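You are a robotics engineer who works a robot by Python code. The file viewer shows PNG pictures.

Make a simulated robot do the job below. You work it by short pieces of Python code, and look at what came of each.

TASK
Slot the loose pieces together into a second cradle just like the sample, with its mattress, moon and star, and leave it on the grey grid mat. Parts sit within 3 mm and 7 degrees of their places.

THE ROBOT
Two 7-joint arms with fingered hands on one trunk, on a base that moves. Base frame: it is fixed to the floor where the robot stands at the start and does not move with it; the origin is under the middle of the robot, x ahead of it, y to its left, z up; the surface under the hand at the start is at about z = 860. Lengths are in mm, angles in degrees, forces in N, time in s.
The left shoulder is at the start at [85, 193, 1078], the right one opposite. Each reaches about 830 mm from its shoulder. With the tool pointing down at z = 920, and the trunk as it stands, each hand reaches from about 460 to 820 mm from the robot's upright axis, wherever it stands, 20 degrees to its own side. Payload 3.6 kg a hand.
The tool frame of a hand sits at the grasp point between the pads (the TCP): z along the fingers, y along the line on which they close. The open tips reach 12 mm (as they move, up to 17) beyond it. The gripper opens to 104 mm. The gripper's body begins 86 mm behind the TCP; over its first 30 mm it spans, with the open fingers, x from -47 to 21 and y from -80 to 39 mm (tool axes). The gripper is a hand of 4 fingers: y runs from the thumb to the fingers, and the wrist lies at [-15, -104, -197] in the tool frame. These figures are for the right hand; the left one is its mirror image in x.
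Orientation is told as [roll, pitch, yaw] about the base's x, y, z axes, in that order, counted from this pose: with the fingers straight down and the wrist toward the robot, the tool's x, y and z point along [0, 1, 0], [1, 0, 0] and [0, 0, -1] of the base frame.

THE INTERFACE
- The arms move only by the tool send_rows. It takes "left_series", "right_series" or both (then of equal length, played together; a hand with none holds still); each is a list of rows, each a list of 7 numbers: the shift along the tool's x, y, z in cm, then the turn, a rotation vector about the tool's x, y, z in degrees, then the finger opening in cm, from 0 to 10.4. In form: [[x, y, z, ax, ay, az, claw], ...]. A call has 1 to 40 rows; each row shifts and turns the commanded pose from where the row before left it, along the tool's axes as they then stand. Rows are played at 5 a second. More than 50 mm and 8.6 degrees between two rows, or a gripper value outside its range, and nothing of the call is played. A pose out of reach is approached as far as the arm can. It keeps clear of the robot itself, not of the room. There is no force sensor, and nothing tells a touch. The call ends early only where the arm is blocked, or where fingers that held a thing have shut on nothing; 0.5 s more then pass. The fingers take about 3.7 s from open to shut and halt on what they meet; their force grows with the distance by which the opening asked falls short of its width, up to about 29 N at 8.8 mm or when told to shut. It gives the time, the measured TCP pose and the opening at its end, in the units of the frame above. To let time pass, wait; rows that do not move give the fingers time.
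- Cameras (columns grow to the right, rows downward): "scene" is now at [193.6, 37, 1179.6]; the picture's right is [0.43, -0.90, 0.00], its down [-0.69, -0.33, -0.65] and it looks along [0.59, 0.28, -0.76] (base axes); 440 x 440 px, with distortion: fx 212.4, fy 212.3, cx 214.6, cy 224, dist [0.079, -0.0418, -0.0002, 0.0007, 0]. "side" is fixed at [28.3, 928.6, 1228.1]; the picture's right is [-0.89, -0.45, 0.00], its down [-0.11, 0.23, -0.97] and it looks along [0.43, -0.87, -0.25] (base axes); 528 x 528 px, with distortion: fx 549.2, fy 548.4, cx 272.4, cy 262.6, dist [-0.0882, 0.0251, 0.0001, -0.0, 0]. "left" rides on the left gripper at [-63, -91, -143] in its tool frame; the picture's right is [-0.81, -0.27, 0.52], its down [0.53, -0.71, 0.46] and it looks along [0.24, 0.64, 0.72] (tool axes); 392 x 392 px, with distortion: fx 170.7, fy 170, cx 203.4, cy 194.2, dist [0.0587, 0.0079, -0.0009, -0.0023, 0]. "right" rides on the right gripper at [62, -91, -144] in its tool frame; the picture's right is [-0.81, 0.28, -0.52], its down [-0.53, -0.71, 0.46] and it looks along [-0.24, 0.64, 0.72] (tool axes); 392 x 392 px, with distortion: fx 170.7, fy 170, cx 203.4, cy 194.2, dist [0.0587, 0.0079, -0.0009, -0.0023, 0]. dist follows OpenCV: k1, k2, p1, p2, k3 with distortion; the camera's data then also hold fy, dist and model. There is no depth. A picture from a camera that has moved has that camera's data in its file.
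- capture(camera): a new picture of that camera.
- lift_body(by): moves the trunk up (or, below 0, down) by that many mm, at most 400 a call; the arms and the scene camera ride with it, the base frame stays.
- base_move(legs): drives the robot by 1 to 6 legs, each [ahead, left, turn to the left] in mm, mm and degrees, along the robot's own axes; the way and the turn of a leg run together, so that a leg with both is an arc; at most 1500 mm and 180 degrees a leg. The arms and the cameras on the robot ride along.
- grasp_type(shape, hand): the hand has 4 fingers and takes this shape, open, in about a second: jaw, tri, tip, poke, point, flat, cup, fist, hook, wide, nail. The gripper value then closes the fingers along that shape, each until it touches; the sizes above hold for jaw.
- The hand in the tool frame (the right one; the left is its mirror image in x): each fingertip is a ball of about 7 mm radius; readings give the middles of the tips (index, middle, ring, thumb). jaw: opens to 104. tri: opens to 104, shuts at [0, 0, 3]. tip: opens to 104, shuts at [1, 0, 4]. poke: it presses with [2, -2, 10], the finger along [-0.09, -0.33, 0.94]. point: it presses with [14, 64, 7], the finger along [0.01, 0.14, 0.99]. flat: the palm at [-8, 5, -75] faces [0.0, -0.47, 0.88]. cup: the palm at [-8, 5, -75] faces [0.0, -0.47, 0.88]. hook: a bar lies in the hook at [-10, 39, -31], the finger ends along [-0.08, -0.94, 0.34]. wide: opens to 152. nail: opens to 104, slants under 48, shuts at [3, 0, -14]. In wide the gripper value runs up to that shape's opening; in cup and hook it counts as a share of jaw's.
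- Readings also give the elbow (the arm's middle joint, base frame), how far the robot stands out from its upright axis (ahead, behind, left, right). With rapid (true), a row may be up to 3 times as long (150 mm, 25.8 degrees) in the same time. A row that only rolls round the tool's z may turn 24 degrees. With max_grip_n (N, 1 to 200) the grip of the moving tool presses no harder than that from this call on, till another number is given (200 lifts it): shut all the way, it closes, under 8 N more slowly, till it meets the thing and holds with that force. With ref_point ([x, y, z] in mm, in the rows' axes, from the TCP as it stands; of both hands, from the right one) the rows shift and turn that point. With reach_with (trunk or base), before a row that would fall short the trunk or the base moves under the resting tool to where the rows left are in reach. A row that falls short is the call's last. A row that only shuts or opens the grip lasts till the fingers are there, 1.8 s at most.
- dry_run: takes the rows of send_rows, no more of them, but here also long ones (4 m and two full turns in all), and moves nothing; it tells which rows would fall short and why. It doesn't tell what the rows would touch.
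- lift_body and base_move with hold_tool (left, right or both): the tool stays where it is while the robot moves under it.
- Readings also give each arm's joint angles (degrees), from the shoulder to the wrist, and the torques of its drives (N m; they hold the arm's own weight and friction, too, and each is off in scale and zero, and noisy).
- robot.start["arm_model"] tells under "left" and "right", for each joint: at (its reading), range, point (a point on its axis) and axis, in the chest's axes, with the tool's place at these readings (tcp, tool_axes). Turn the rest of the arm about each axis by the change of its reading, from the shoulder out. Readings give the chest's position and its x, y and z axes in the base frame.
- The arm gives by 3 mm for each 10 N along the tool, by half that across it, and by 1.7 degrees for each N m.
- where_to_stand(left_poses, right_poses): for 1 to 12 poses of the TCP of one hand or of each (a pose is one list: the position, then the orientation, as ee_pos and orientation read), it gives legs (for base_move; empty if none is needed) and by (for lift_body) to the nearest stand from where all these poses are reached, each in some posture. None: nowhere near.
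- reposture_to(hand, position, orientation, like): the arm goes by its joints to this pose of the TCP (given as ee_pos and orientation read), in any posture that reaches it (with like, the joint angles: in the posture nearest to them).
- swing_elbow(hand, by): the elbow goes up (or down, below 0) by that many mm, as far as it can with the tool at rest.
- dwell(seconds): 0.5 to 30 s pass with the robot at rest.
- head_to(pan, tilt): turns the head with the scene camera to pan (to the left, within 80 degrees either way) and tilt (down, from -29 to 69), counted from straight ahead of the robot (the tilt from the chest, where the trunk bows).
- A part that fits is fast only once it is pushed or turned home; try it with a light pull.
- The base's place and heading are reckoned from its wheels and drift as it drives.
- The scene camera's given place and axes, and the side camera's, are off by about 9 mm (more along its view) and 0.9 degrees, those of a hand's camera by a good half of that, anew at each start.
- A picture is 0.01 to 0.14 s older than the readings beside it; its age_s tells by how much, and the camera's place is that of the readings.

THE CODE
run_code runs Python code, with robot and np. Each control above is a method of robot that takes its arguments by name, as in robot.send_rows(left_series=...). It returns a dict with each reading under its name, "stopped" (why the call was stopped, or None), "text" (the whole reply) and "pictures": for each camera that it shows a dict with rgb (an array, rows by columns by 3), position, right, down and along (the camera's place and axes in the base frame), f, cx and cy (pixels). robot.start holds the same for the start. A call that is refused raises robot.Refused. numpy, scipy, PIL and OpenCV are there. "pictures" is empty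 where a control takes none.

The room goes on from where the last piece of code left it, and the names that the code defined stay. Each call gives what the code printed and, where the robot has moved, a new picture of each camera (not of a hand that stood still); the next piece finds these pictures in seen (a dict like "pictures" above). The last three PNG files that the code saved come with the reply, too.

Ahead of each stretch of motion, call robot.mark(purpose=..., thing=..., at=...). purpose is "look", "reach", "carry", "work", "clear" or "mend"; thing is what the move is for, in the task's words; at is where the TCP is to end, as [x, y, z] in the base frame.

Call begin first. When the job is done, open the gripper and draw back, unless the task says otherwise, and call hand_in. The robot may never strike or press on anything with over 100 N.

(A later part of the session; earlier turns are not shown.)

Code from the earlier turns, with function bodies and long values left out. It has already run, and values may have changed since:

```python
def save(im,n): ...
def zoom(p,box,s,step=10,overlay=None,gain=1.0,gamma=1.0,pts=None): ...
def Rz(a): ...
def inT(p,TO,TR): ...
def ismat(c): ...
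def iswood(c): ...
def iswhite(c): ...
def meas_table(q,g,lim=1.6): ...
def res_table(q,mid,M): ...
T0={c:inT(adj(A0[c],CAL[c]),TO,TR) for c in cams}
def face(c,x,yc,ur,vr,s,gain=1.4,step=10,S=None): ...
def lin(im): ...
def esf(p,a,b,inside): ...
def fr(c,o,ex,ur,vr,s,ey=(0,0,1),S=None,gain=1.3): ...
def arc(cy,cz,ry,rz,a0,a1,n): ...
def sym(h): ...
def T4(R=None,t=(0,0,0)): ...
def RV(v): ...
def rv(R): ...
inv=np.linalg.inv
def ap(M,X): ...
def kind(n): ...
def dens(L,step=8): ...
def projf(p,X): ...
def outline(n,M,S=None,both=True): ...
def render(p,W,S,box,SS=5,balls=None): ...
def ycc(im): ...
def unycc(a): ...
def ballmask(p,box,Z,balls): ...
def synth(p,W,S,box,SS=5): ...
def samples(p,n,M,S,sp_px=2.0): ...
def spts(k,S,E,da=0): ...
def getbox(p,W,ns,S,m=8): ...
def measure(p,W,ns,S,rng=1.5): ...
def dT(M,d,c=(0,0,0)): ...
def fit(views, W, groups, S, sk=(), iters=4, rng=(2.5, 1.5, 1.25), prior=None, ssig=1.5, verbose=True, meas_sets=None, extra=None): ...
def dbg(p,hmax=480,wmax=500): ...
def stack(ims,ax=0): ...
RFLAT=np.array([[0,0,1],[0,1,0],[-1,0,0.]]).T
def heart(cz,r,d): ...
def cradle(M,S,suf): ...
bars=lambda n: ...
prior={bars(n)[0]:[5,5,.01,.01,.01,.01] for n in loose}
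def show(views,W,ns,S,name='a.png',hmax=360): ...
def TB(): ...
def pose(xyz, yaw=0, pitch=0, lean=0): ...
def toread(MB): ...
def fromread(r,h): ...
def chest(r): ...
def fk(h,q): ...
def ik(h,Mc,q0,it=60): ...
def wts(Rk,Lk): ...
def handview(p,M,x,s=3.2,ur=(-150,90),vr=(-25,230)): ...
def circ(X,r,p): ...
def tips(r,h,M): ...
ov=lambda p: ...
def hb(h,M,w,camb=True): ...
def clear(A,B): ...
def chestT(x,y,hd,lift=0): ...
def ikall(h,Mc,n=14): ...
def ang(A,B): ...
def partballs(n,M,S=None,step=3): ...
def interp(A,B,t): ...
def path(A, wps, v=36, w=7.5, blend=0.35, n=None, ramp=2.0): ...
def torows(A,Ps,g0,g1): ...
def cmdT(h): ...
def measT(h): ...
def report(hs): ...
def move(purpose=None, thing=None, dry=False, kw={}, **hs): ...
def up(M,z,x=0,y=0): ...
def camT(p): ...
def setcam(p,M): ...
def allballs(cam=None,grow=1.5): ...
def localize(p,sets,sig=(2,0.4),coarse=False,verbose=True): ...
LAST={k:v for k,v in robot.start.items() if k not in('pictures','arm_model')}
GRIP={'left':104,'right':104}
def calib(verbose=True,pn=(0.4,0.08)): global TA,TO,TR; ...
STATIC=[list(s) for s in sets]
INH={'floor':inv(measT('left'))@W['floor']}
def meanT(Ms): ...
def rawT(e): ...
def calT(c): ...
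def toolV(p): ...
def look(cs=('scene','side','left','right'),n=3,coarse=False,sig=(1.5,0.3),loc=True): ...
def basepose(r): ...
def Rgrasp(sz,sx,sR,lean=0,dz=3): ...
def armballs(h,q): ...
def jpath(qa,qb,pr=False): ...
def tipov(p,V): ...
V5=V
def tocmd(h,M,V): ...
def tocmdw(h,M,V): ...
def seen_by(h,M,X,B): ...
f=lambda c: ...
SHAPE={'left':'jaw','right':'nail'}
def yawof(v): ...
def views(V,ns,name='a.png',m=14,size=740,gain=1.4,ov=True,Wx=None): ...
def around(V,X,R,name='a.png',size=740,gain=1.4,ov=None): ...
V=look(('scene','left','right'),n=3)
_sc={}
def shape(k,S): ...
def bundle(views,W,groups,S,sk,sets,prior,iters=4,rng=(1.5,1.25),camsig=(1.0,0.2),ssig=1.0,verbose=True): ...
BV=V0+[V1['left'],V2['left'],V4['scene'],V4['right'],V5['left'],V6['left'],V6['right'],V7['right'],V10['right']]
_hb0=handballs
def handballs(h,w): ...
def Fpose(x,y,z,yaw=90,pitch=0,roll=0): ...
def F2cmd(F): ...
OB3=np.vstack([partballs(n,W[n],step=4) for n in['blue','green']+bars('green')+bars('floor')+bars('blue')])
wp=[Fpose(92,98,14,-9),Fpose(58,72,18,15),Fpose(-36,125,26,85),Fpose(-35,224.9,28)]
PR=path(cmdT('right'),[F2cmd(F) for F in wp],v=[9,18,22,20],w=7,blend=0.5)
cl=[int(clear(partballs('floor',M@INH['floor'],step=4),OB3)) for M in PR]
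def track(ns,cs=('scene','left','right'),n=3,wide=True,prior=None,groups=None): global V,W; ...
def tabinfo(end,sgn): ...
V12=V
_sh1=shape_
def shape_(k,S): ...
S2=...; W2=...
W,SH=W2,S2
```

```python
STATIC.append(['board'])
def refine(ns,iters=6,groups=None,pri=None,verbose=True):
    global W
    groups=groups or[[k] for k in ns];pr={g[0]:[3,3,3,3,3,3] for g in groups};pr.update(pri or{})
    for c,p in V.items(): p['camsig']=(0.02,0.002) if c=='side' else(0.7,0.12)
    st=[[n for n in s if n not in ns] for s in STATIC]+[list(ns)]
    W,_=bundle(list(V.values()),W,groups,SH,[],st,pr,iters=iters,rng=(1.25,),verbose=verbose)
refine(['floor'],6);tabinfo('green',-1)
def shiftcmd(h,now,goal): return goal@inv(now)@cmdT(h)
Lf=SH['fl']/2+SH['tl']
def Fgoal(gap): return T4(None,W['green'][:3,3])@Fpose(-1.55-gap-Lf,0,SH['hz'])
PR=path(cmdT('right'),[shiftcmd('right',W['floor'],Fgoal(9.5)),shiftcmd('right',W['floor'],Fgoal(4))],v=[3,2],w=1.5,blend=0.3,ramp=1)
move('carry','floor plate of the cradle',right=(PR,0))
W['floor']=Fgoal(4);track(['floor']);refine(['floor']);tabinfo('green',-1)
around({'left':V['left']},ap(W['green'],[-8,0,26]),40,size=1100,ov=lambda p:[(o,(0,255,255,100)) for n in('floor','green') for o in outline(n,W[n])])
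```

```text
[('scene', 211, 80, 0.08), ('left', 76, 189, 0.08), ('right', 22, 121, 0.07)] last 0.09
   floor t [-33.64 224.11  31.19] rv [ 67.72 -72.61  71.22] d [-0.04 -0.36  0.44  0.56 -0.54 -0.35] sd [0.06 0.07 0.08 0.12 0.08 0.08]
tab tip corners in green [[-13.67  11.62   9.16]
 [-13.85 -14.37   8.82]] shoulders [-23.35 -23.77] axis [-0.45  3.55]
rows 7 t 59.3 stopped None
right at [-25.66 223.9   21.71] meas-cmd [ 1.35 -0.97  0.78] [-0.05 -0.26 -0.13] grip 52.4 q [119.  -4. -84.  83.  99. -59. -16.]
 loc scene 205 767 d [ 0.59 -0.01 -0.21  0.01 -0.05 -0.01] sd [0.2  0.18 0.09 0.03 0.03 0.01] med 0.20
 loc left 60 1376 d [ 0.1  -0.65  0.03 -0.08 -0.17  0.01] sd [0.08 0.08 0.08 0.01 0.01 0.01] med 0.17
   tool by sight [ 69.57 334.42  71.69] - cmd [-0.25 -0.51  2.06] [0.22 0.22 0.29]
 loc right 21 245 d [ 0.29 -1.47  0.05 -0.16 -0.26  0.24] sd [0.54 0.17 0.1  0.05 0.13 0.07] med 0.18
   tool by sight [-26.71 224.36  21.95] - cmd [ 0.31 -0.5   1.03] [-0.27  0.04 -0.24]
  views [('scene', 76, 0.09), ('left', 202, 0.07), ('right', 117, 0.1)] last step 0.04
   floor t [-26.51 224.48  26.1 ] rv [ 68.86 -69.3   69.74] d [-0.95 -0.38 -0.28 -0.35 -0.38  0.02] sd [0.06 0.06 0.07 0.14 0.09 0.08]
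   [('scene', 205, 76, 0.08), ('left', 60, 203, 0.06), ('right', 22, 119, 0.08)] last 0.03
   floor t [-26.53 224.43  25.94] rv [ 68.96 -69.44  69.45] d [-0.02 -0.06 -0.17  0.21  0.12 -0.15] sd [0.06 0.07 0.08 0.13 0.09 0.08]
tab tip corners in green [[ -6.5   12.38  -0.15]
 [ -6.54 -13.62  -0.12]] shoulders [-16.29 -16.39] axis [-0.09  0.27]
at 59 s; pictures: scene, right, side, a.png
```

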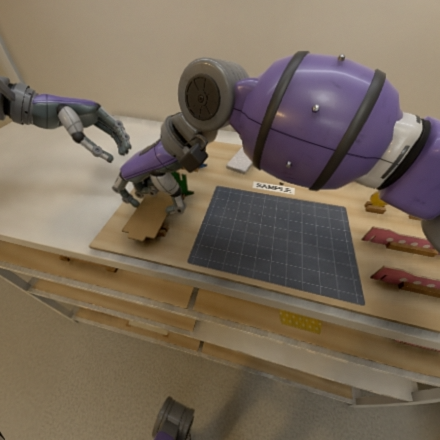

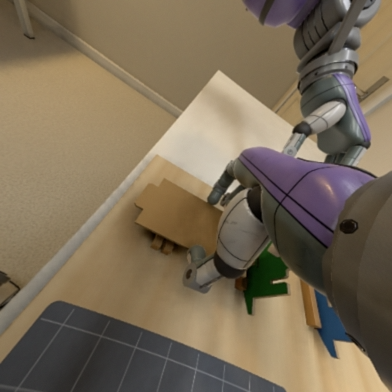

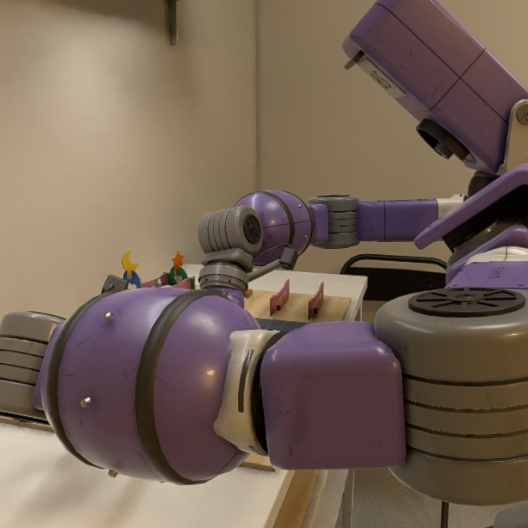

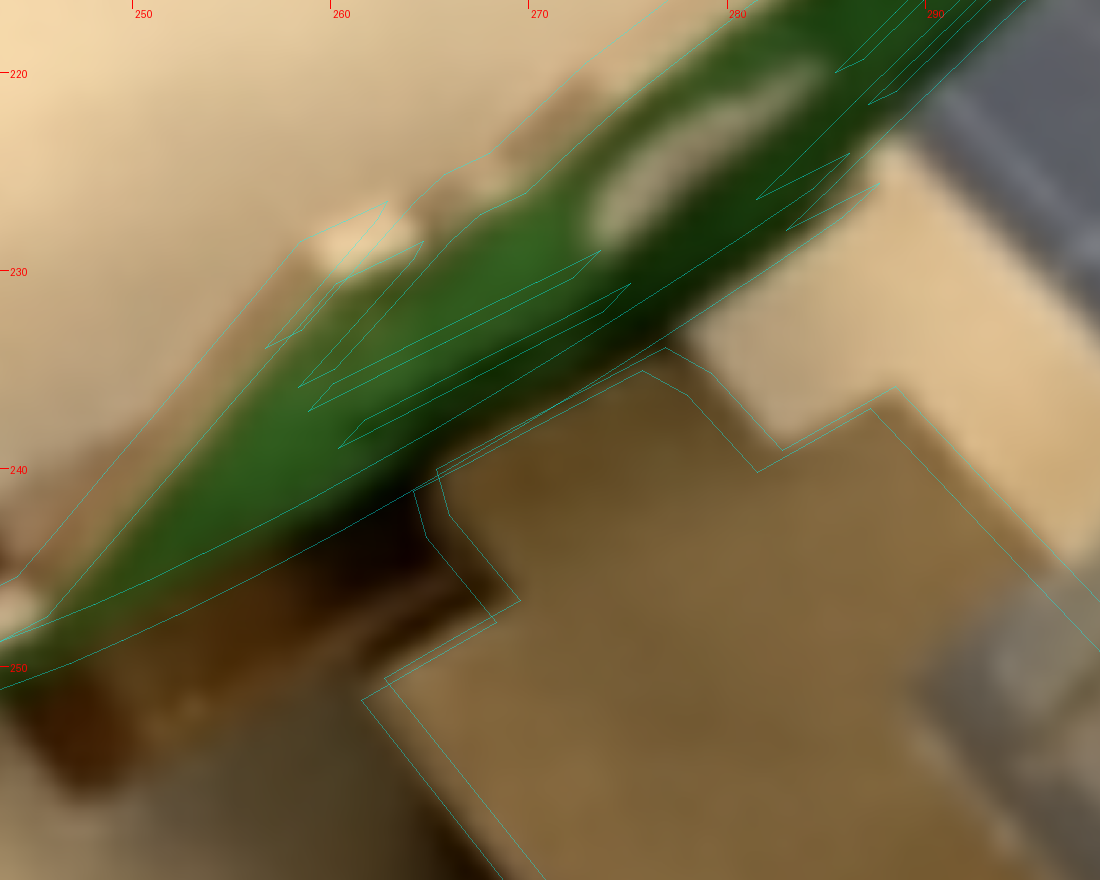

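```python
V13=V;F0=W['floor'].copy();Cs={c:camT(p) for c,p in V.items()}
for s in(1,-1):
    W['floor']=dT(F0,np.array([0,0.5,0.5,0,-0.5,0.5])*s)
    refine(['floor'],10,verbose=False);tabinfo('green',-1)
I2=inv(toolV(V['right']))@W['floor'];print(I2[:3,3]-INH['floor'][:3,3],rv(I2@inv(INH['floor'])));INH['floor']=I2
save(np.hstack([zoom(v['right'],(125,170,225,260),7,10,gain=1.3) for v in(V12,V13)]),'a.png')
```

```text
tab tip corners in green [[ -6.63  12.31  -0.21]
 [ -6.64 -13.69  -0.24]] shoulders [-16.43 -16.46] axis [-0.03  0.33]
tab tip corners in green [[ -6.59  11.95  -0.54]
 [ -6.68 -14.04  -0.65]] shoulders [-16.35 -16.55] axis [-0.2   0.18]
[-0.32 -0.31  0.31] [-1.54 -1.08  0.46]
at 59 s; pictures: a.png
```

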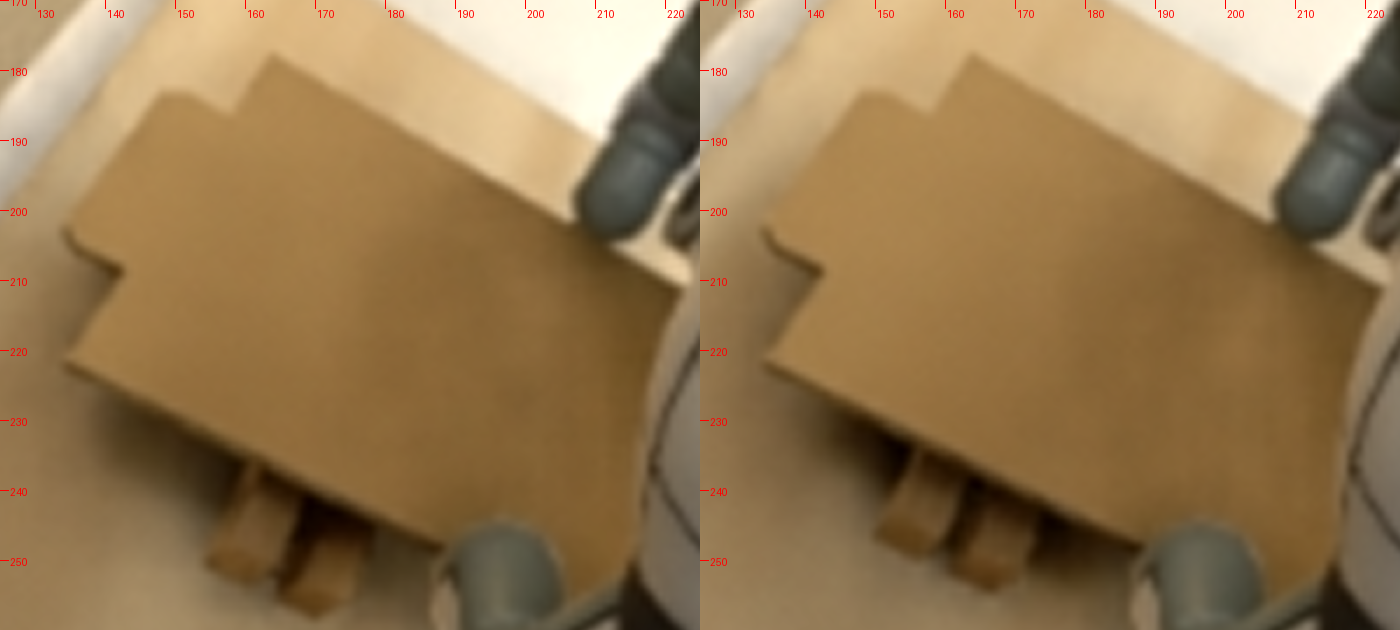

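```python
Gr0=W['green'].copy();R_0=cmdT('right')
move('work','floor tab into the green end',right=([up(R_0,0.3,1.5,0.8),up(R_0,0.3,3.2,0.8),up(R_0,0.3,4.6,0.8),up(R_0,0.3,5.6,0.8),up(R_0,0.3,6.4,0.8)],0))
W['floor']=up(W['floor'],0.3,6.4,0.8)
STATIC[0]=[n for n in STATIC[0] if n!='green']
track(['floor','green'],wide=False);refine(['floor','green']);tabinfo('green',-1);print('green moved',W['green'][:3,3]-Gr0[:3,3],rv(W['green']@inv(Gr0)))
around({'left':V['left']},ap(W['green'],[-8,0,26]),40,size=1100,gain=1.8)
```

```text
rows 5 t 60.5 stopped None
right at [-19.64 223.97  22.21] meas-cmd [ 0.97 -1.69  0.98] [-0.05 -0.36 -0.13] grip 52.4 q [122.  -5. -87.  81. 104. -57. -18.]
 loc scene 210 865 d [ 0.66  0.13 -0.23  0.04 -0.07 -0.  ] sd [0.18 0.18 0.09 0.03 0.02 0.01] med 0.21
 loc left 56 1151 d [ 0.07 -0.61  0.16 -0.06 -0.13  0.04] sd [0.1  0.1  0.09 0.02 0.02 0.01] med 0.19
   tool by sight [ 69.51 334.31  71.63] - cmd [-0.31 -0.62  2.  ] [0.19 0.19 0.26]
 loc right 18 179 d [-0.4  -0.04  0.93  0.21  0.1   0.29] sd [0.5  0.42 0.12 0.1  0.12 0.1 ] med 0.12
   tool by sight [-19.99 225.12  21.71] - cmd [ 0.62 -0.55  0.48] [ 0.23 -0.18 -0.3 ]
  views [('scene', 90, 0.06), ('left', 339, 0.09), ('right', 199, 0.08)] last step 0.03
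   floor t [-20.55 224.85  26.04] rv [ 69.06 -69.64  69.35] d [-0.31 -0.08  0.15 -0.11 -0.14  0.06] sd [0.06 0.06 0.08 0.14 0.09 0.08]
   green t [ 47.65 225.04  -0.34] rv [0.59 0.1  0.18] d [-0.11  0.18 -0.32  0.66  0.09  0.21] sd [0.11 0.14 0.16 0.17 0.11 0.09]
   [('scene', 210, 91, 0.05), ('left', 56, 339, 0.09), ('right', 21, 196, 0.07)] last 0.02
   floor t [-20.72 224.98  26.07] rv [ 69.15 -69.7   69.24] d [-0.17  0.13  0.04  0.12  0.05 -0.02] sd [0.06 0.08 0.09 0.14 0.09 0.08]
   green t [ 47.75 225.08  -0.55] rv [0.53 0.13 0.16] d [ 0.11  0.05 -0.21 -0.06  0.02 -0.01] sd [0.12 0.14 0.18 0.16 0.11 0.09]
tab tip corners in green [[ -0.69  12.91   0.45]
 [ -0.85 -13.09   0.61]] shoulders [-10.4  -10.77] axis [-0.36  0.38]
green moved [-0.    0.22 -0.54] [0.6  0.12 0.2 ]
at 60 s; pictures: scene, right, side, a.png
```

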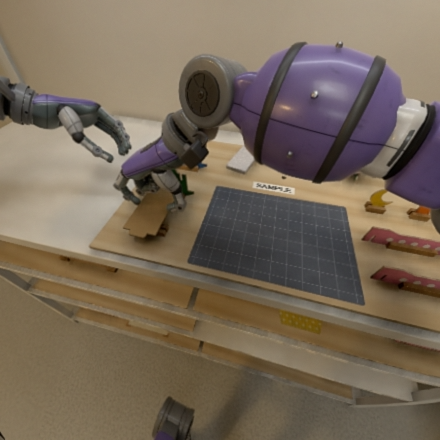

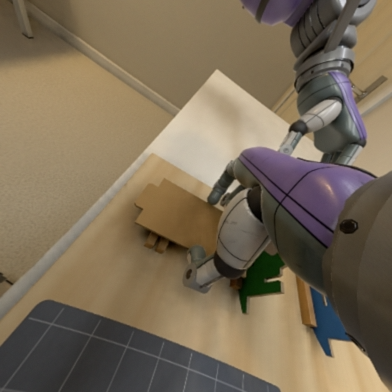

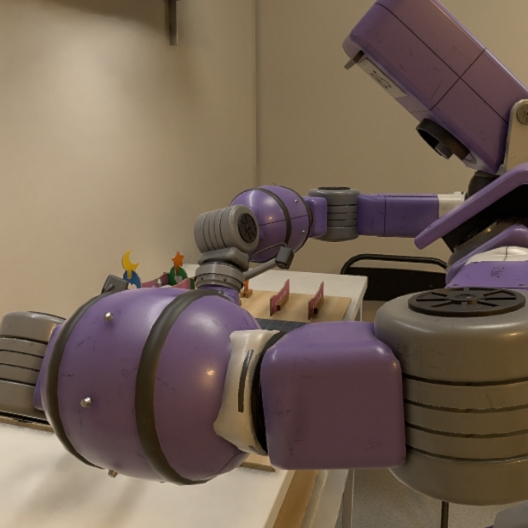

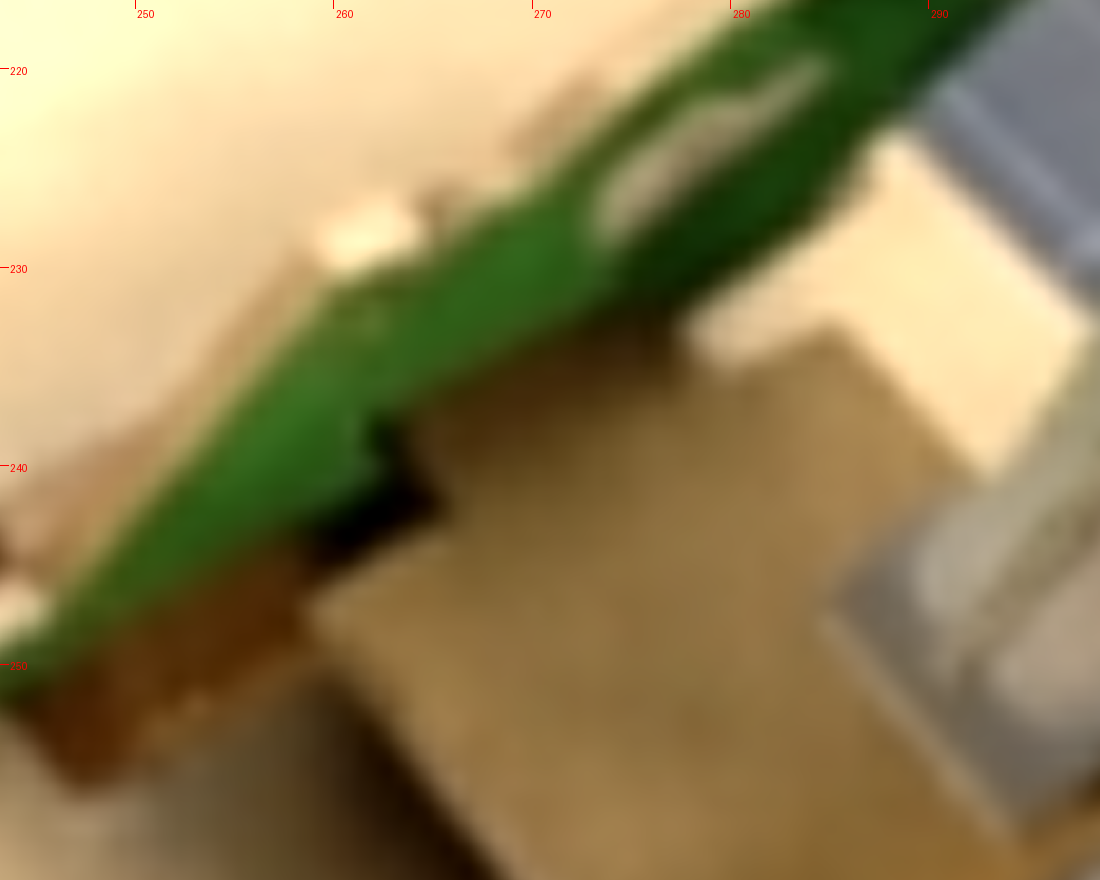

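```python
R_0=cmdT('right')
move('work','floor tab into the green end',right=([up(R_0,0,1),up(R_0,0,2),up(R_0,0,3)],0))
W['floor']=up(W['floor'],0,3,0);W['green']=Gr0
GP={'green':[1,1,0.05,0.1,3,1]}
track(['floor','green'],wide=False,prior=GP);refine(['floor','green'],pri=GP);tabinfo('green',-1);print('green moved',W['green'][:3,3]-Gr0[:3,3],rv(W['green']@inv(Gr0)))
around({'left':V['left'],'right':V['right']},ap(W['green'],[-8,0,26]),60,gain=1.8)
```

```text
rows 3 t 61.3 stopped None
right at [-15.68 223.93  22.01] meas-cmd [ 1.93 -1.73  0.78] [ 0.05 -0.26 -0.23] grip 52.4 q [122.  -5. -87.  80. 104. -57. -19.]
 loc scene 210 865 d [ 0.54  0.04 -0.21  0.02 -0.06 -0.  ] sd [0.18 0.18 0.09 0.03 0.02 0.01] med 0.20
 loc left 49 1095 d [ 0.08 -0.59  0.05 -0.06 -0.13  0.04] sd [0.1  0.1  0.09 0.02 0.02 0.01] med 0.19
   tool by sight [ 69.51 334.24  71.69] - cmd [-0.31 -0.69  2.06] [0.19 0.19 0.25]
 loc right 15 160 d [-0.12  0.29  0.64  0.23 -0.1   0.07] sd [0.54 0.42 0.13 0.1  0.13 0.09] med 0.14
   tool by sight [-16.14 224.63  21.46] - cmd [ 1.47 -1.03  0.24] [ 0.21 -0.08 -0.12]
  views [('scene', 91, 0.07), ('left', 331, 0.12), ('right', 175, 0.1)] last step 0.39
   floor t [-17.35 224.78  25.54] rv [ 68.54 -69.63  69.69] d [ 0.37 -0.2  -0.53 -0.51 -0.37 -0.08] sd [0.08 0.07 0.08 0.15 0.1  0.09]
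   green t [ 47.81 224.6   -0.01] rv [-0.06  1.6   0.19] d [ 0.05 -0.26  0.01  0.    1.59  0.22] sd [0.1  0.09 0.05 0.09 0.13 0.08]
   [('scene', 210, 91, 0.08), ('left', 49, 334, 0.09), ('right', 17, 192, 0.08)] last 0.09
   floor t [-17.46 225.    25.49] rv [ 68.78 -69.81  69.9 ] d [-0.11  0.22 -0.05  0.21 -0.18  0.24] sd [0.07 0.07 0.09 0.15 0.1  0.08]
   green t [ 47.69 224.54  -0.01] rv [-0.02  2.13  0.07] d [-0.12 -0.06 -0.    0.04  0.53 -0.12] sd [0.1  0.1  0.05 0.09 0.11 0.08]
tab tip corners in green [[  1.65  13.4    0.12]
 [  1.6  -12.6    0.16]] shoulders [-8.12 -8.24] axis [-0.11  2.94]
green moved [-0.07 -0.32  0.  ] [0.04 2.12 0.1 ]
at 61 s; pictures: scene, right, side, a.png
```

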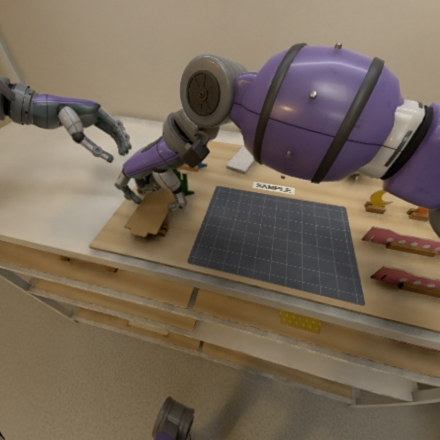

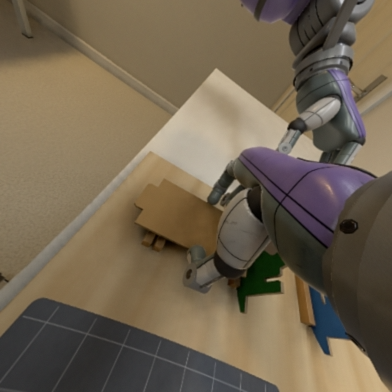

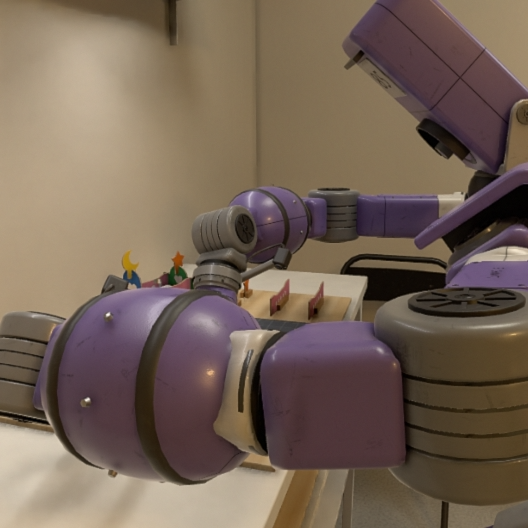

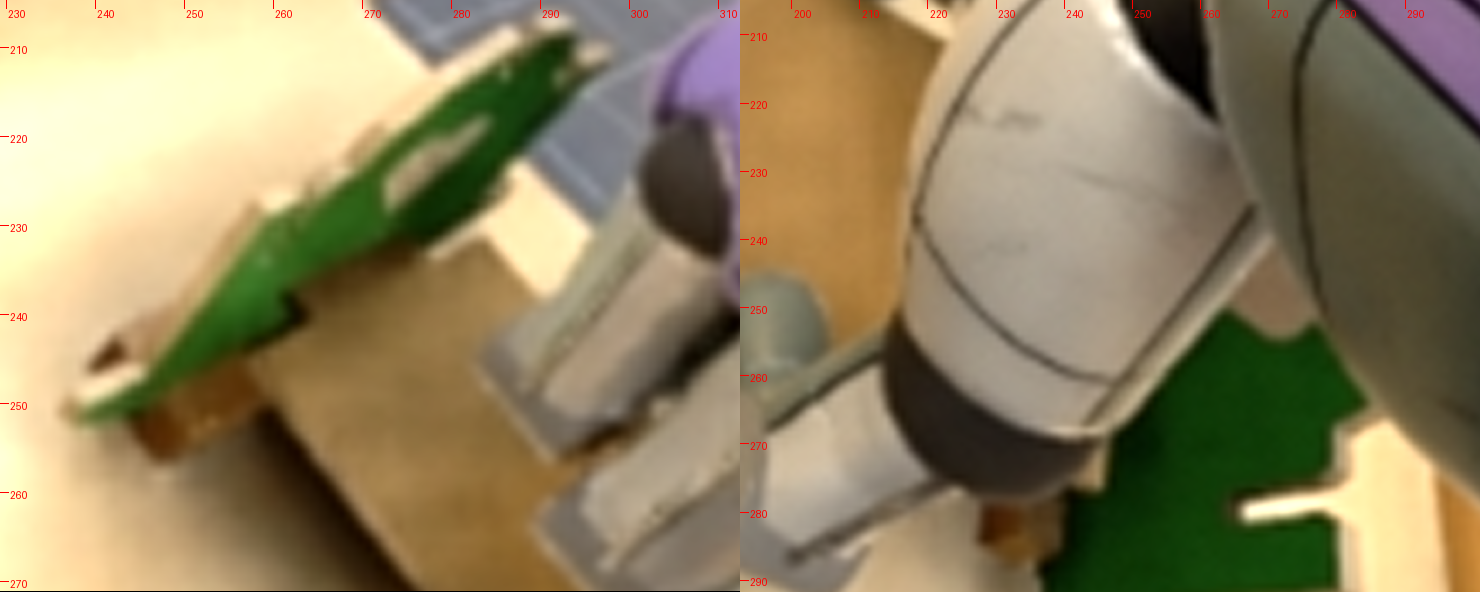

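```python
R_0=cmdT('right')
move('work','floor tab into the green end',right=([up(R_0,0.2,1.5),up(R_0,0.4,3.2),up(R_0,0.5,4.8),up(R_0,0.5,6.0),up(R_0,0.5,6.7)],0));print(LAST['right_fingertips'])
W['floor']=up(W['floor'],0.4,6.2,0)
track(['floor','green'],wide=True,prior=GP);refine(['floor','green'],pri=GP);tabinfo('green',-1);print('green moved',W['green'][:3,3]-Gr0[:3,3],rv(W['green']@inv(Gr0)))
I2=inv(toolV(V['right']))@W['floor'];print(I2[:3,3]-INH['floor'][:3,3],rv(I2@inv(INH['floor'])))
around({'left':V['left'],'right':V['right']},ap(W['green'],[-8,0,26]),60,gain=1.8)
save(np.hstack([zoom(v['right'],(125,170,225,260),7,10,gain=1.3) for v in(V13,V)]),'b.png')
```

```text
rows 5 t 62.6 stopped None
right at [-10.43 224.26  23.71] meas-cmd [ 0.49 -1.4   1.98] [-0.05 -0.36 -0.13] grip 52.4 q [122.  -5. -86.  78. 104. -58. -20.]
[[0.3, 32.9, -10.8], [-9.3, -2.3, -59.9], [-25.3, -5.3, -65.9], [-0.3, -33.6, -12.1]]
 loc scene 210 881 d [ 0.55 -0.07 -0.2   0.01 -0.04 -0.01] sd [0.18 0.18 0.09 0.03 0.02 0.01] med 0.19
 loc left 43 1058 d [ 0.18 -0.55  0.16 -0.07 -0.18  0.02] sd [0.09 0.09 0.09 0.01 0.02 0.01] med 0.18
   tool by sight [ 69.47 334.34  71.67] - cmd [-0.35 -0.59  2.04] [0.22 0.2  0.3 ]
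 loc right 23 161 d [ 0.66 -0.03  0.86  0.05 -0.47  0.32] sd [0.46 0.44 0.13 0.1  0.11 0.11] med 0.15
   tool by sight [-11.21 224.73  22.74] - cmd [-0.3  -0.93  1.02] [-0.18  0.2  -0.1 ]
  views [('scene', 93, 0.06), ('left', 297, 0.12), ('right', 211, 0.05)] last step 0.08
   floor t [-11.43 224.42  26.33] rv [ 69.99 -69.19  68.33] d [-0.16 -0.58  0.44  0.7   1.6  -0.08] sd [0.07 0.07 0.09 0.16 0.1  0.08]
   green t [ 46.93 224.4   -0.01] rv [ 0.02  3.29 -0.26] d [-0.76 -0.14 -0.    0.04  1.16 -0.33] sd [0.1  0.09 0.05 0.08 0.11 0.08]
   [('scene', 209, 93, 0.06), ('left', 43, 307, 0.08), ('right', 24, 206, 0.05)] last 0.03
   floor t [-11.24 224.3   26.55] rv [ 69.94 -69.11  68.33] d [ 0.18 -0.12  0.22 -0.08  0.04 -0.01] sd [0.07 0.08 0.1  0.15 0.1  0.08]
   green t [ 47.12 224.44  -0.02] rv [ 0.04  3.18 -0.11] d [ 0.2   0.04 -0.    0.03 -0.12  0.15] sd [0.11 0.1  0.05 0.08 0.12 0.09]
tab tip corners in green [[  7.97  12.74  -0.22]
 [  7.96 -13.26  -0.43]] shoulders [-1.84 -1.85] axis [-0.02  2.35]
green moved [-0.63 -0.42 -0.  ] [ 0.11  3.17 -0.08]
[ 0.23 -0.61 -0.54] [-0.09  1.02 -0.09]
at 63 s; pictures: scene, right, side, a.png, b.png
```

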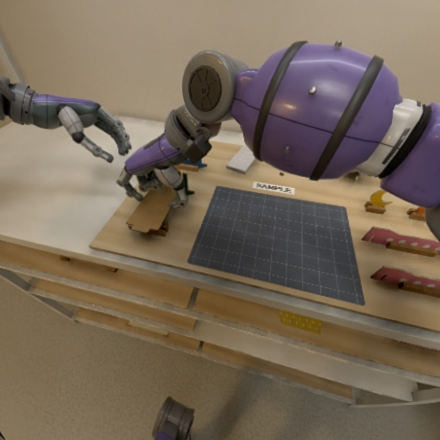

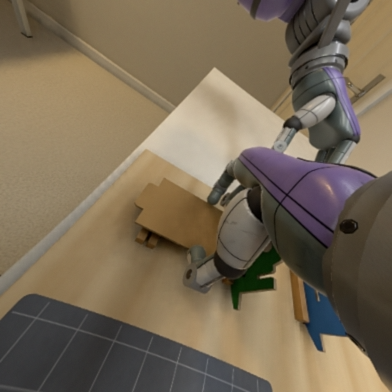

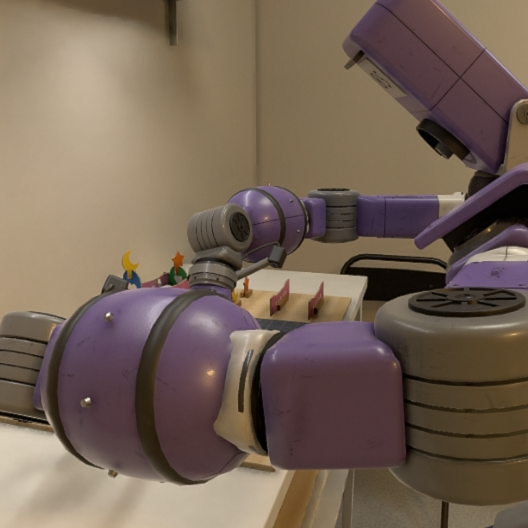

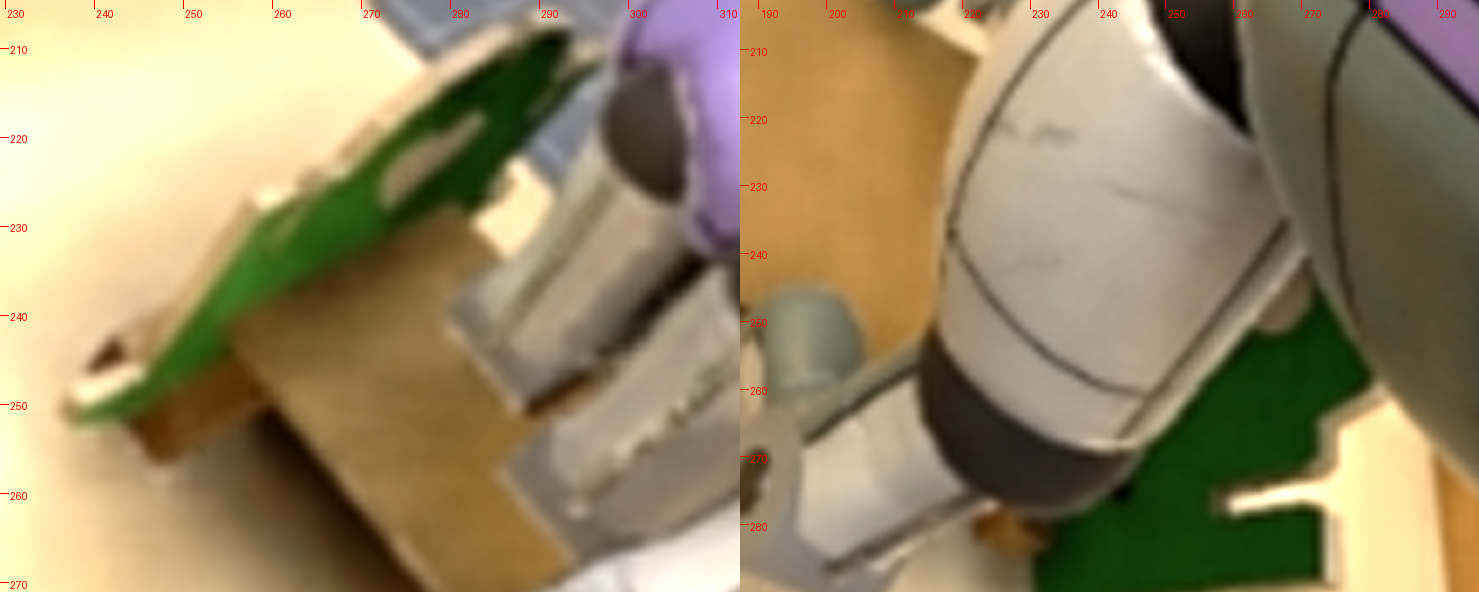

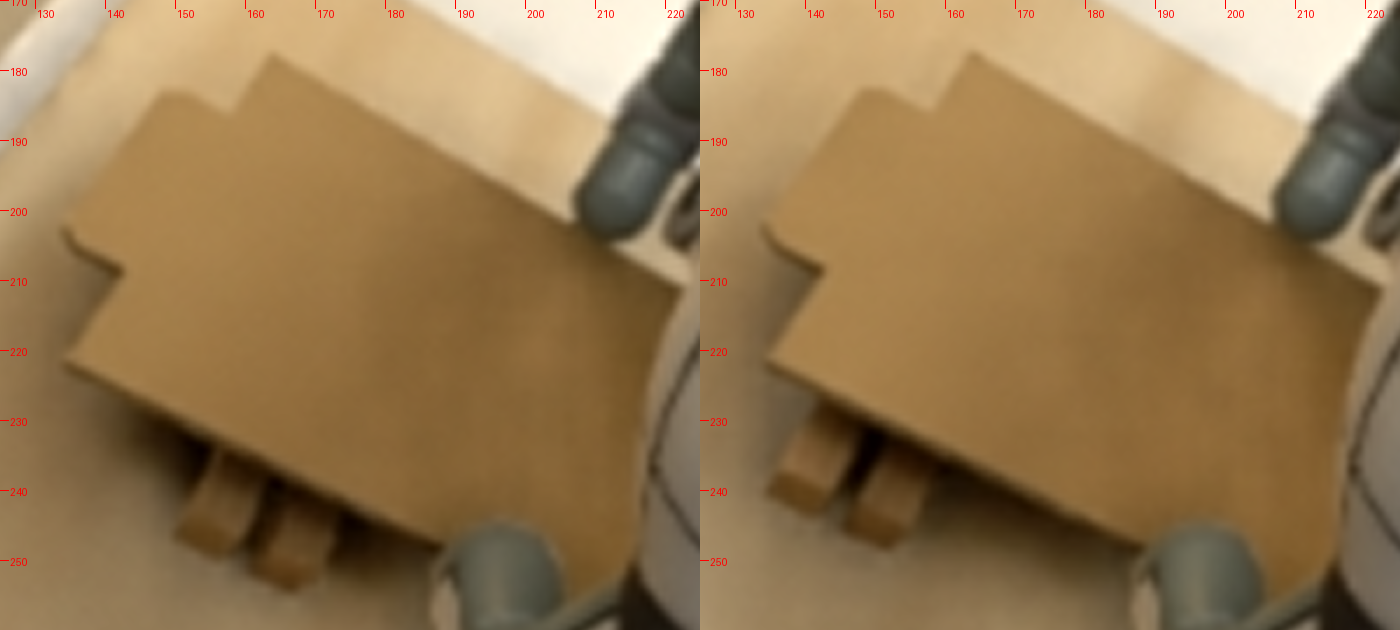

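```python
V14=V;R_0=cmdT('right')
move('work','floor tab into the green end',right=([up(R_0,0,0.8),up(R_0,0,1.0),up(R_0,0,0),up(R_0,0,-1.4),up(R_0,0,-2.6)],0));print(LAST['right_fingertips'])
W['floor']=up(W['floor'],0,-1.3,0);W['green']=interp(W['green'],Gr0,0.6)
GP={'green':[1,1,0.5,0.5,3,1]}
track(['floor','green'],wide=True,prior=GP);refine(['floor','green'],pri=GP);tabinfo('green',-1);print('green moved',W['green'][:3,3]-Gr0[:3,3],rv(W['green']@inv(Gr0)))
I2=inv(toolV(V['right']))@W['floor'];print(I2[:3,3]-INH['floor'][:3,3],rv(I2@inv(INH['floor'])))
save(np.hstack([zoom(v['right'],(125,170,225,260),7,10,gain=1.3) for v in(V14,V)]),'b.png')
```

```text
rows 5 t 63.9 stopped None
right at [-13.04 224.45  22.11] meas-cmd [ 0.48 -1.21  0.38] [ 0.05 -0.36 -0.23] grip 52.4 q [122.  -5. -87.  79. 104. -58. -20.]
[[0.3, 32.9, -10.8], [-9.3, -2.3, -59.9], [-25.3, -5.3, -65.9], [-0.3, -33.6, -12.1]]
 loc scene 211 879 d [ 0.55 -0.12 -0.15  0.   -0.05 -0.01] sd [0.18 0.18 0.09 0.03 0.02 0.01] med 0.20
 loc left 47 1080 d [-0.   -0.63  0.1  -0.08 -0.16  0.03] sd [0.09 0.09 0.09 0.01 0.02 0.01] med 0.18
   tool by sight [ 69.61 334.35  71.71] - cmd [-0.21 -0.58  2.08] [0.21 0.21 0.27]
 loc right 22 156 d [ 0.91 -0.76 -0.08  0.1  -0.41  0.3 ] sd [0.5  0.47 0.13 0.1  0.12 0.11] med 0.12
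   tool by sight [-14.07 225.05  22.46] - cmd [-0.56 -0.62  0.73] [-0.01  0.16 -0.18]
  views [('scene', 94, 0.06), ('left', 315, 0.1), ('right', 199, 0.08)] last step 0.04
   floor t [-14.03 224.36  26.3 ] rv [ 69.77 -69.41  68.15] d [-1.49  0.06 -0.25  0.12 -0.12 -0.28] sd [0.07 0.07 0.08 0.15 0.1  0.08]
   green t [ 47.24 224.73  -0.63] rv [ 0.53 -0.08 -0.11] d [-0.26  0.04 -0.61  0.55 -1.36 -0.05] sd [0.12 0.15 0.18 0.16 0.12 0.09]
   [('scene', 210, 93, 0.06), ('left', 47, 318, 0.1), ('right', 24, 195, 0.07)] last 0.01
   floor t [-14.02 224.5   26.33] rv [ 69.79 -69.48  68.07] d [ 0.01  0.14  0.02  0.07  0.02 -0.05] sd [0.07 0.08 0.1  0.15 0.1  0.08]
   green t [ 47.37 224.87  -0.49] rv [ 0.55 -0.21  0.07] d [ 0.13  0.14  0.13  0.02 -0.13  0.18] sd [0.12 0.14 0.19 0.16 0.12 0.09]
tab tip corners in green [[  6.58  12.33  -0.43]
 [  6.33 -13.67  -0.49]] shoulders [-3.09 -3.63] axis [-0.54 -0.94]
green moved [-0.38  0.01 -0.48] [ 0.61 -0.22  0.11]
[ 0.21 -0.75 -0.46] [-0.15  0.93  0.18]
at 64 s; pictures: scene, side, b.png
```

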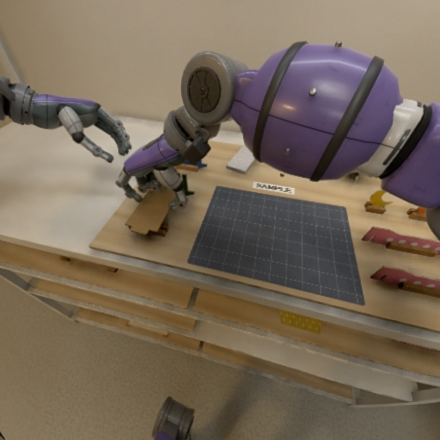

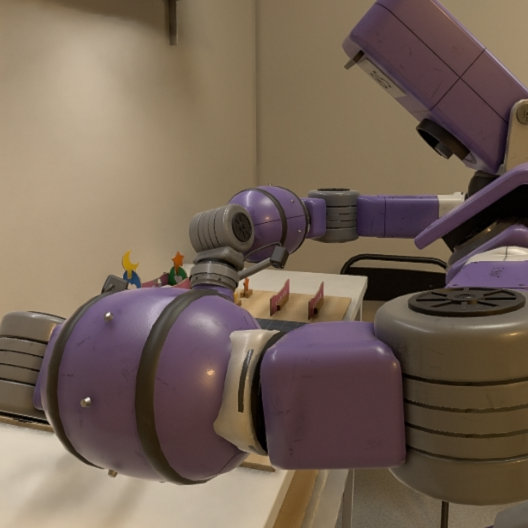

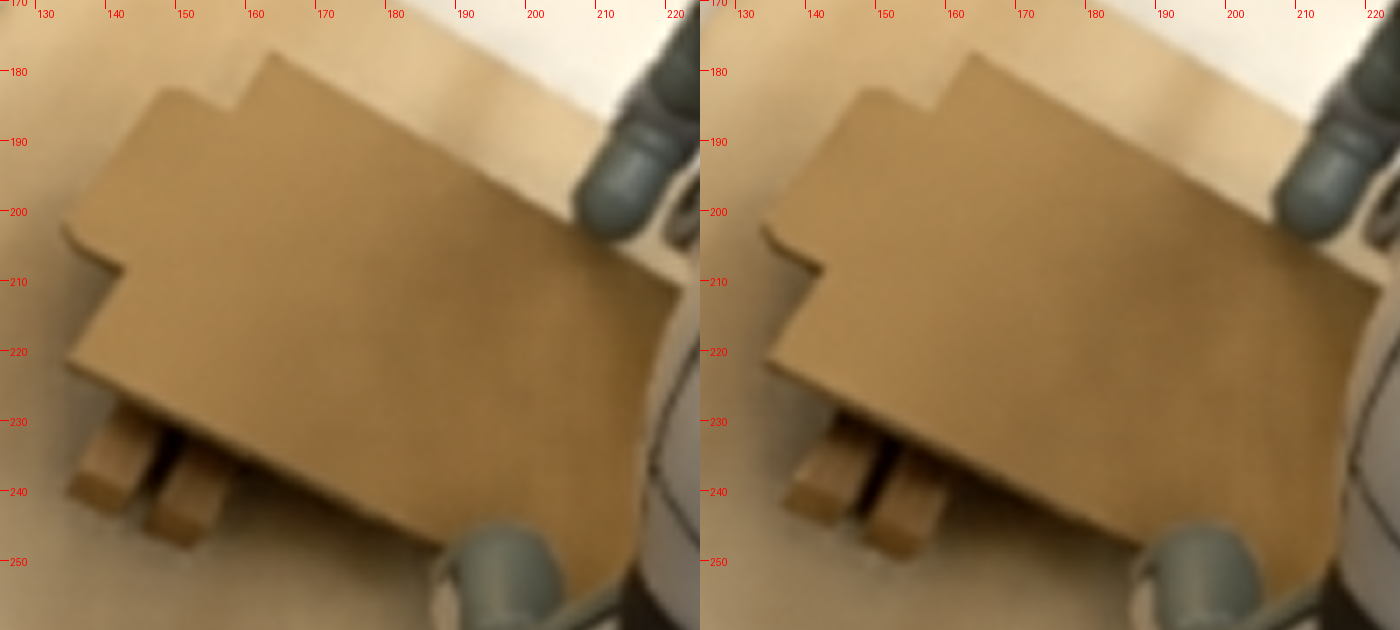

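```python
CHT=inv(TB())@chest(LAST);Ci=inv(CHT);print(ap(CHT,[[20,192.6,0],[20,-192.6,0]]))
Rb=hb('right',toolV(V['right']),52)
for ln,dy,zg in((55,8,80),(65,10,76),(75,12,72),(85,12,72)):
    GB=pose((2.5,dy,zg),0,0,ln);wp=[T4(None,p)@GB for p in[(148,275,15),(148,225,0),(148,225,16),(140,365,16),(-90,365,10),(-90,225,2),(-72,225,0)]]
    q=np.array(LAST['left_joint angles']);o=[]
    for M in wp: q,e,m=ik('left',Ci@M,q,30);o.append('%d'%m if e<1 else 'X')
    print(ln,o,np.round(q),'elbow',np.round(ap(CHT,fk('left',q)[1][3])),'clear',[round(clear(hb('left',T4(None,(x,225,0))@GB,0),Rb),1) for x in(-86,-77,-72)],'low',int((lambda B:(B[:,2]-B[:,3]).min())(hb('left',wp[1],0))))
    move(dry=True,left=(wp,30))
p=V5['right'];save(zoom(p,(150,220,330,392),6,10,gain=1.6,overlay=[(circ(b[:3],b[3],p),(0,255,255,110)) for b in hb('left',toolV(V5['left']),0)[:56]]),'a.png')
```

```text
[[-335.46  226.38  209.89]
 [-406.25 -152.26  209.88]]
55 ['35', '41', '41', '17', '13', 'X', 'X'] [121. 124. -96. 144. 119. -27.  27.] elbow [-435.  523.  214.] clear [np.float64(13.9), np.float64(5.8), np.float64(0.9)] low 50
DRY 7 rows: left hand would fall short: row 6 (row 6: joint 4 at its end (1 is at the shoulder); short by 17.0 mm and 0.0 degrees; the last pose is in reach with the trunk moved by 50.0 mm; with reach_with the robot looks for a place from which the rows are in reach)
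left fingertips at the last pose, as now bent (base frame): [[335.0, 391.0, 952.0], [333.0, 400.0, 938.0], [331.0, 412.0, 927.0], [290.0, 386.0, 948.0]]
65 ['15', '44', '43', '39', '27', '1', '3'] [ -2.  35.  54. 140. 103. -64.  38.] elbow [-425.  444.    3.] clear [np.float64(12.6), np.float64(3.9), np.float64(-0.7)] low 43
DRY 7 rows: every row is in reach
left fingertips at the last pose, as now bent (base frame): [[335.0, 393.0, 949.0], [333.0, 400.0, 933.0], [331.0, 410.0, 921.0], [290.0, 388.0, 944.0]]
75 ['32', '47', '46', '35', '30', '5', '8'] [  2.  27.  51. 136. 108. -66.  34.] elbow [-429.  410.  -26.] clear [np.float64(12.1), np.float64(3.1), np.float64(-1.8)] low 36
DRY 7 rows: every row is in reach
left fingertips at the last pose, as now bent (base frame): [[334.0, 396.0, 946.0], [333.0, 400.0, 930.0], [332.0, 408.0, 915.0], [289.0, 390.0, 941.0]]
85 ['39', '50', '49', '32', '28', '9', '11'] [  5.  21.  49. 132. 112. -68.  31.] elbow [-430.  377.  -48.] clear [np.float64(12.8), np.float64(4.1), np.float64(-0.6)] low 22
DRY 7 rows: left hand would fall short: row 1, 2, 3, 4, 5 (row 1: joint 5 at its end (1 is at the shoulder); short by 54.0 mm and 23.0 degrees; another posture of the arm reaches the last pose; with reach_with the robot looks for a place from which the rows are in reach)
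left fingertips at the last pose, as now bent (base frame): [[334.0, 397.0, 947.0], [334.0, 398.0, 930.0], [333.0, 403.0, 914.0], [289.0, 390.0, 941.0]]
at 64 s; pictures: scene, side, a.png
```

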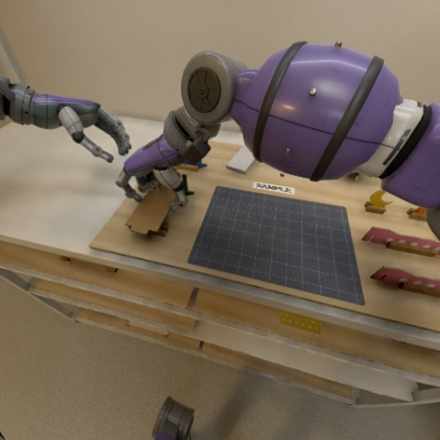

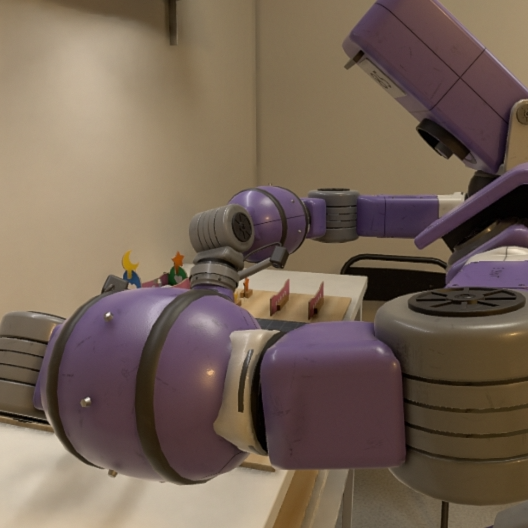

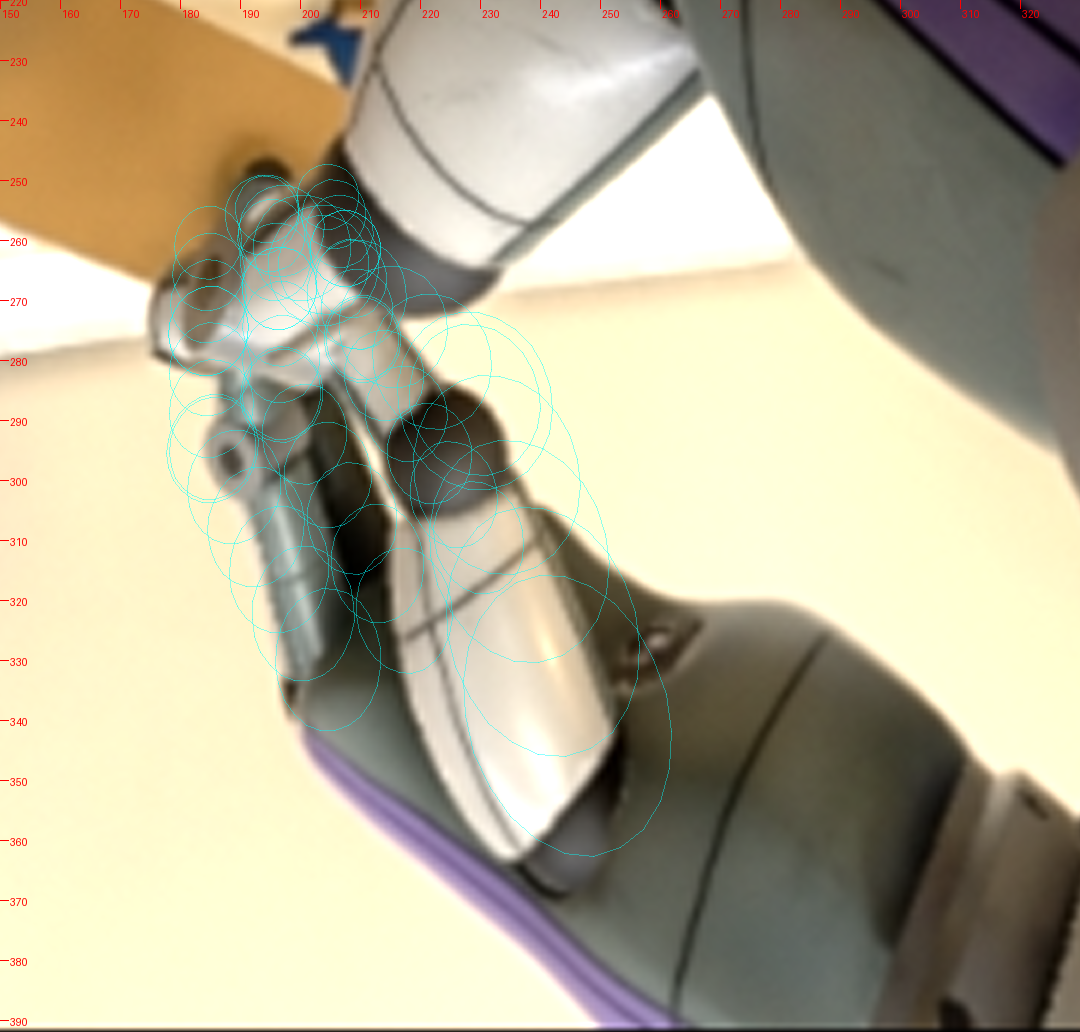

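```python
V15=V;INH['floor']=I2
GB=pose((1.0,10,77),0,0,66);Lg=W['blue']@GB
robot.mark(purpose='reach',thing='blue end',at=[float(x) for x in(TB()@Lg)[:3,3]])
r=robot.grasp_type(shape='tri',hand='left');LAST.update({k:v for k,v in r.items() if k!='pictures'});print(LAST['left_fingertips']);SHAPE['left']='tri';GRIP['left']=104
Lpre=Lg@T4(None,(0,0,-42))
PL=path(cmdT('left'),[tocmdw('left',Lpre,V)],n=12)
OBg=np.vstack([partballs(n,W[n],step=4) for n in['blue','green']])
cl=[int(clear(hb('left',M,max(24,110-5.6*i)),OBg)) for i,M in enumerate(PL)];print(cl)
if min(cl)>=3:
    move('reach','blue end',left=(PL,24));print(LAST['left_fingertips'],ap(inv(TB()),LAST['left_elbow']))
    V=look(coarse=True);around(V,Lg[:3,3],90,ov=lambda p:tipov(p,V))
```

```text
[[-8.7, 55.6, 4.1], [8.7, 58.3, 4.0], [24.5, -7.2, -52.8], [-0.6, -59.6, 2.3]]
[39, 36, 32, 28, 26, 25, 24, 24, 25, 28, 29, 28]
rows 12 t 67.6 stopped None
left at [148.94 273.39  91.51] meas-cmd [ 0.   -0.43 -0.2 ] [ 0.14 -0.02 -0.02] grip 24.8 q [ 84.  86. -57.  95. 154. -34.   1.]
[[-8.2, 19.4, 4.2], [9.5, 19.5, 4.6], [25.2, -6.3, -55.1], [0.4, -20.1, 3.3]] [-235.27  524.98  194.11]
 loc scene 210 877 d [ 0.63 -0.02 -0.21  0.01 -0.05 -0.01] sd [0.18 0.18 0.09 0.03 0.02 0.01] med 0.20
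 loc left 94 1187 d [-0.41 -0.24 -0.85 -0.09 -0.03  0.04] sd [0.08 0.08 0.08 0.01 0.01 0.01] med 0.18
   tool by sight [148.5  274.33  91.66] - cmd [-0.43  0.5  -0.04] [ 0.22  0.03 -0.07]
 loc right 23 155 d [ 0.78 -0.84 -0.13  0.11 -0.35  0.33] sd [0.49 0.51 0.14 0.11 0.12 0.12] med 0.15
   tool by sight [-13.81 224.94  22.46] - cmd [-0.29 -0.73  0.73] [-0.07  0.13 -0.14]
at 68 s; pictures: scene, left, side, a.png
```

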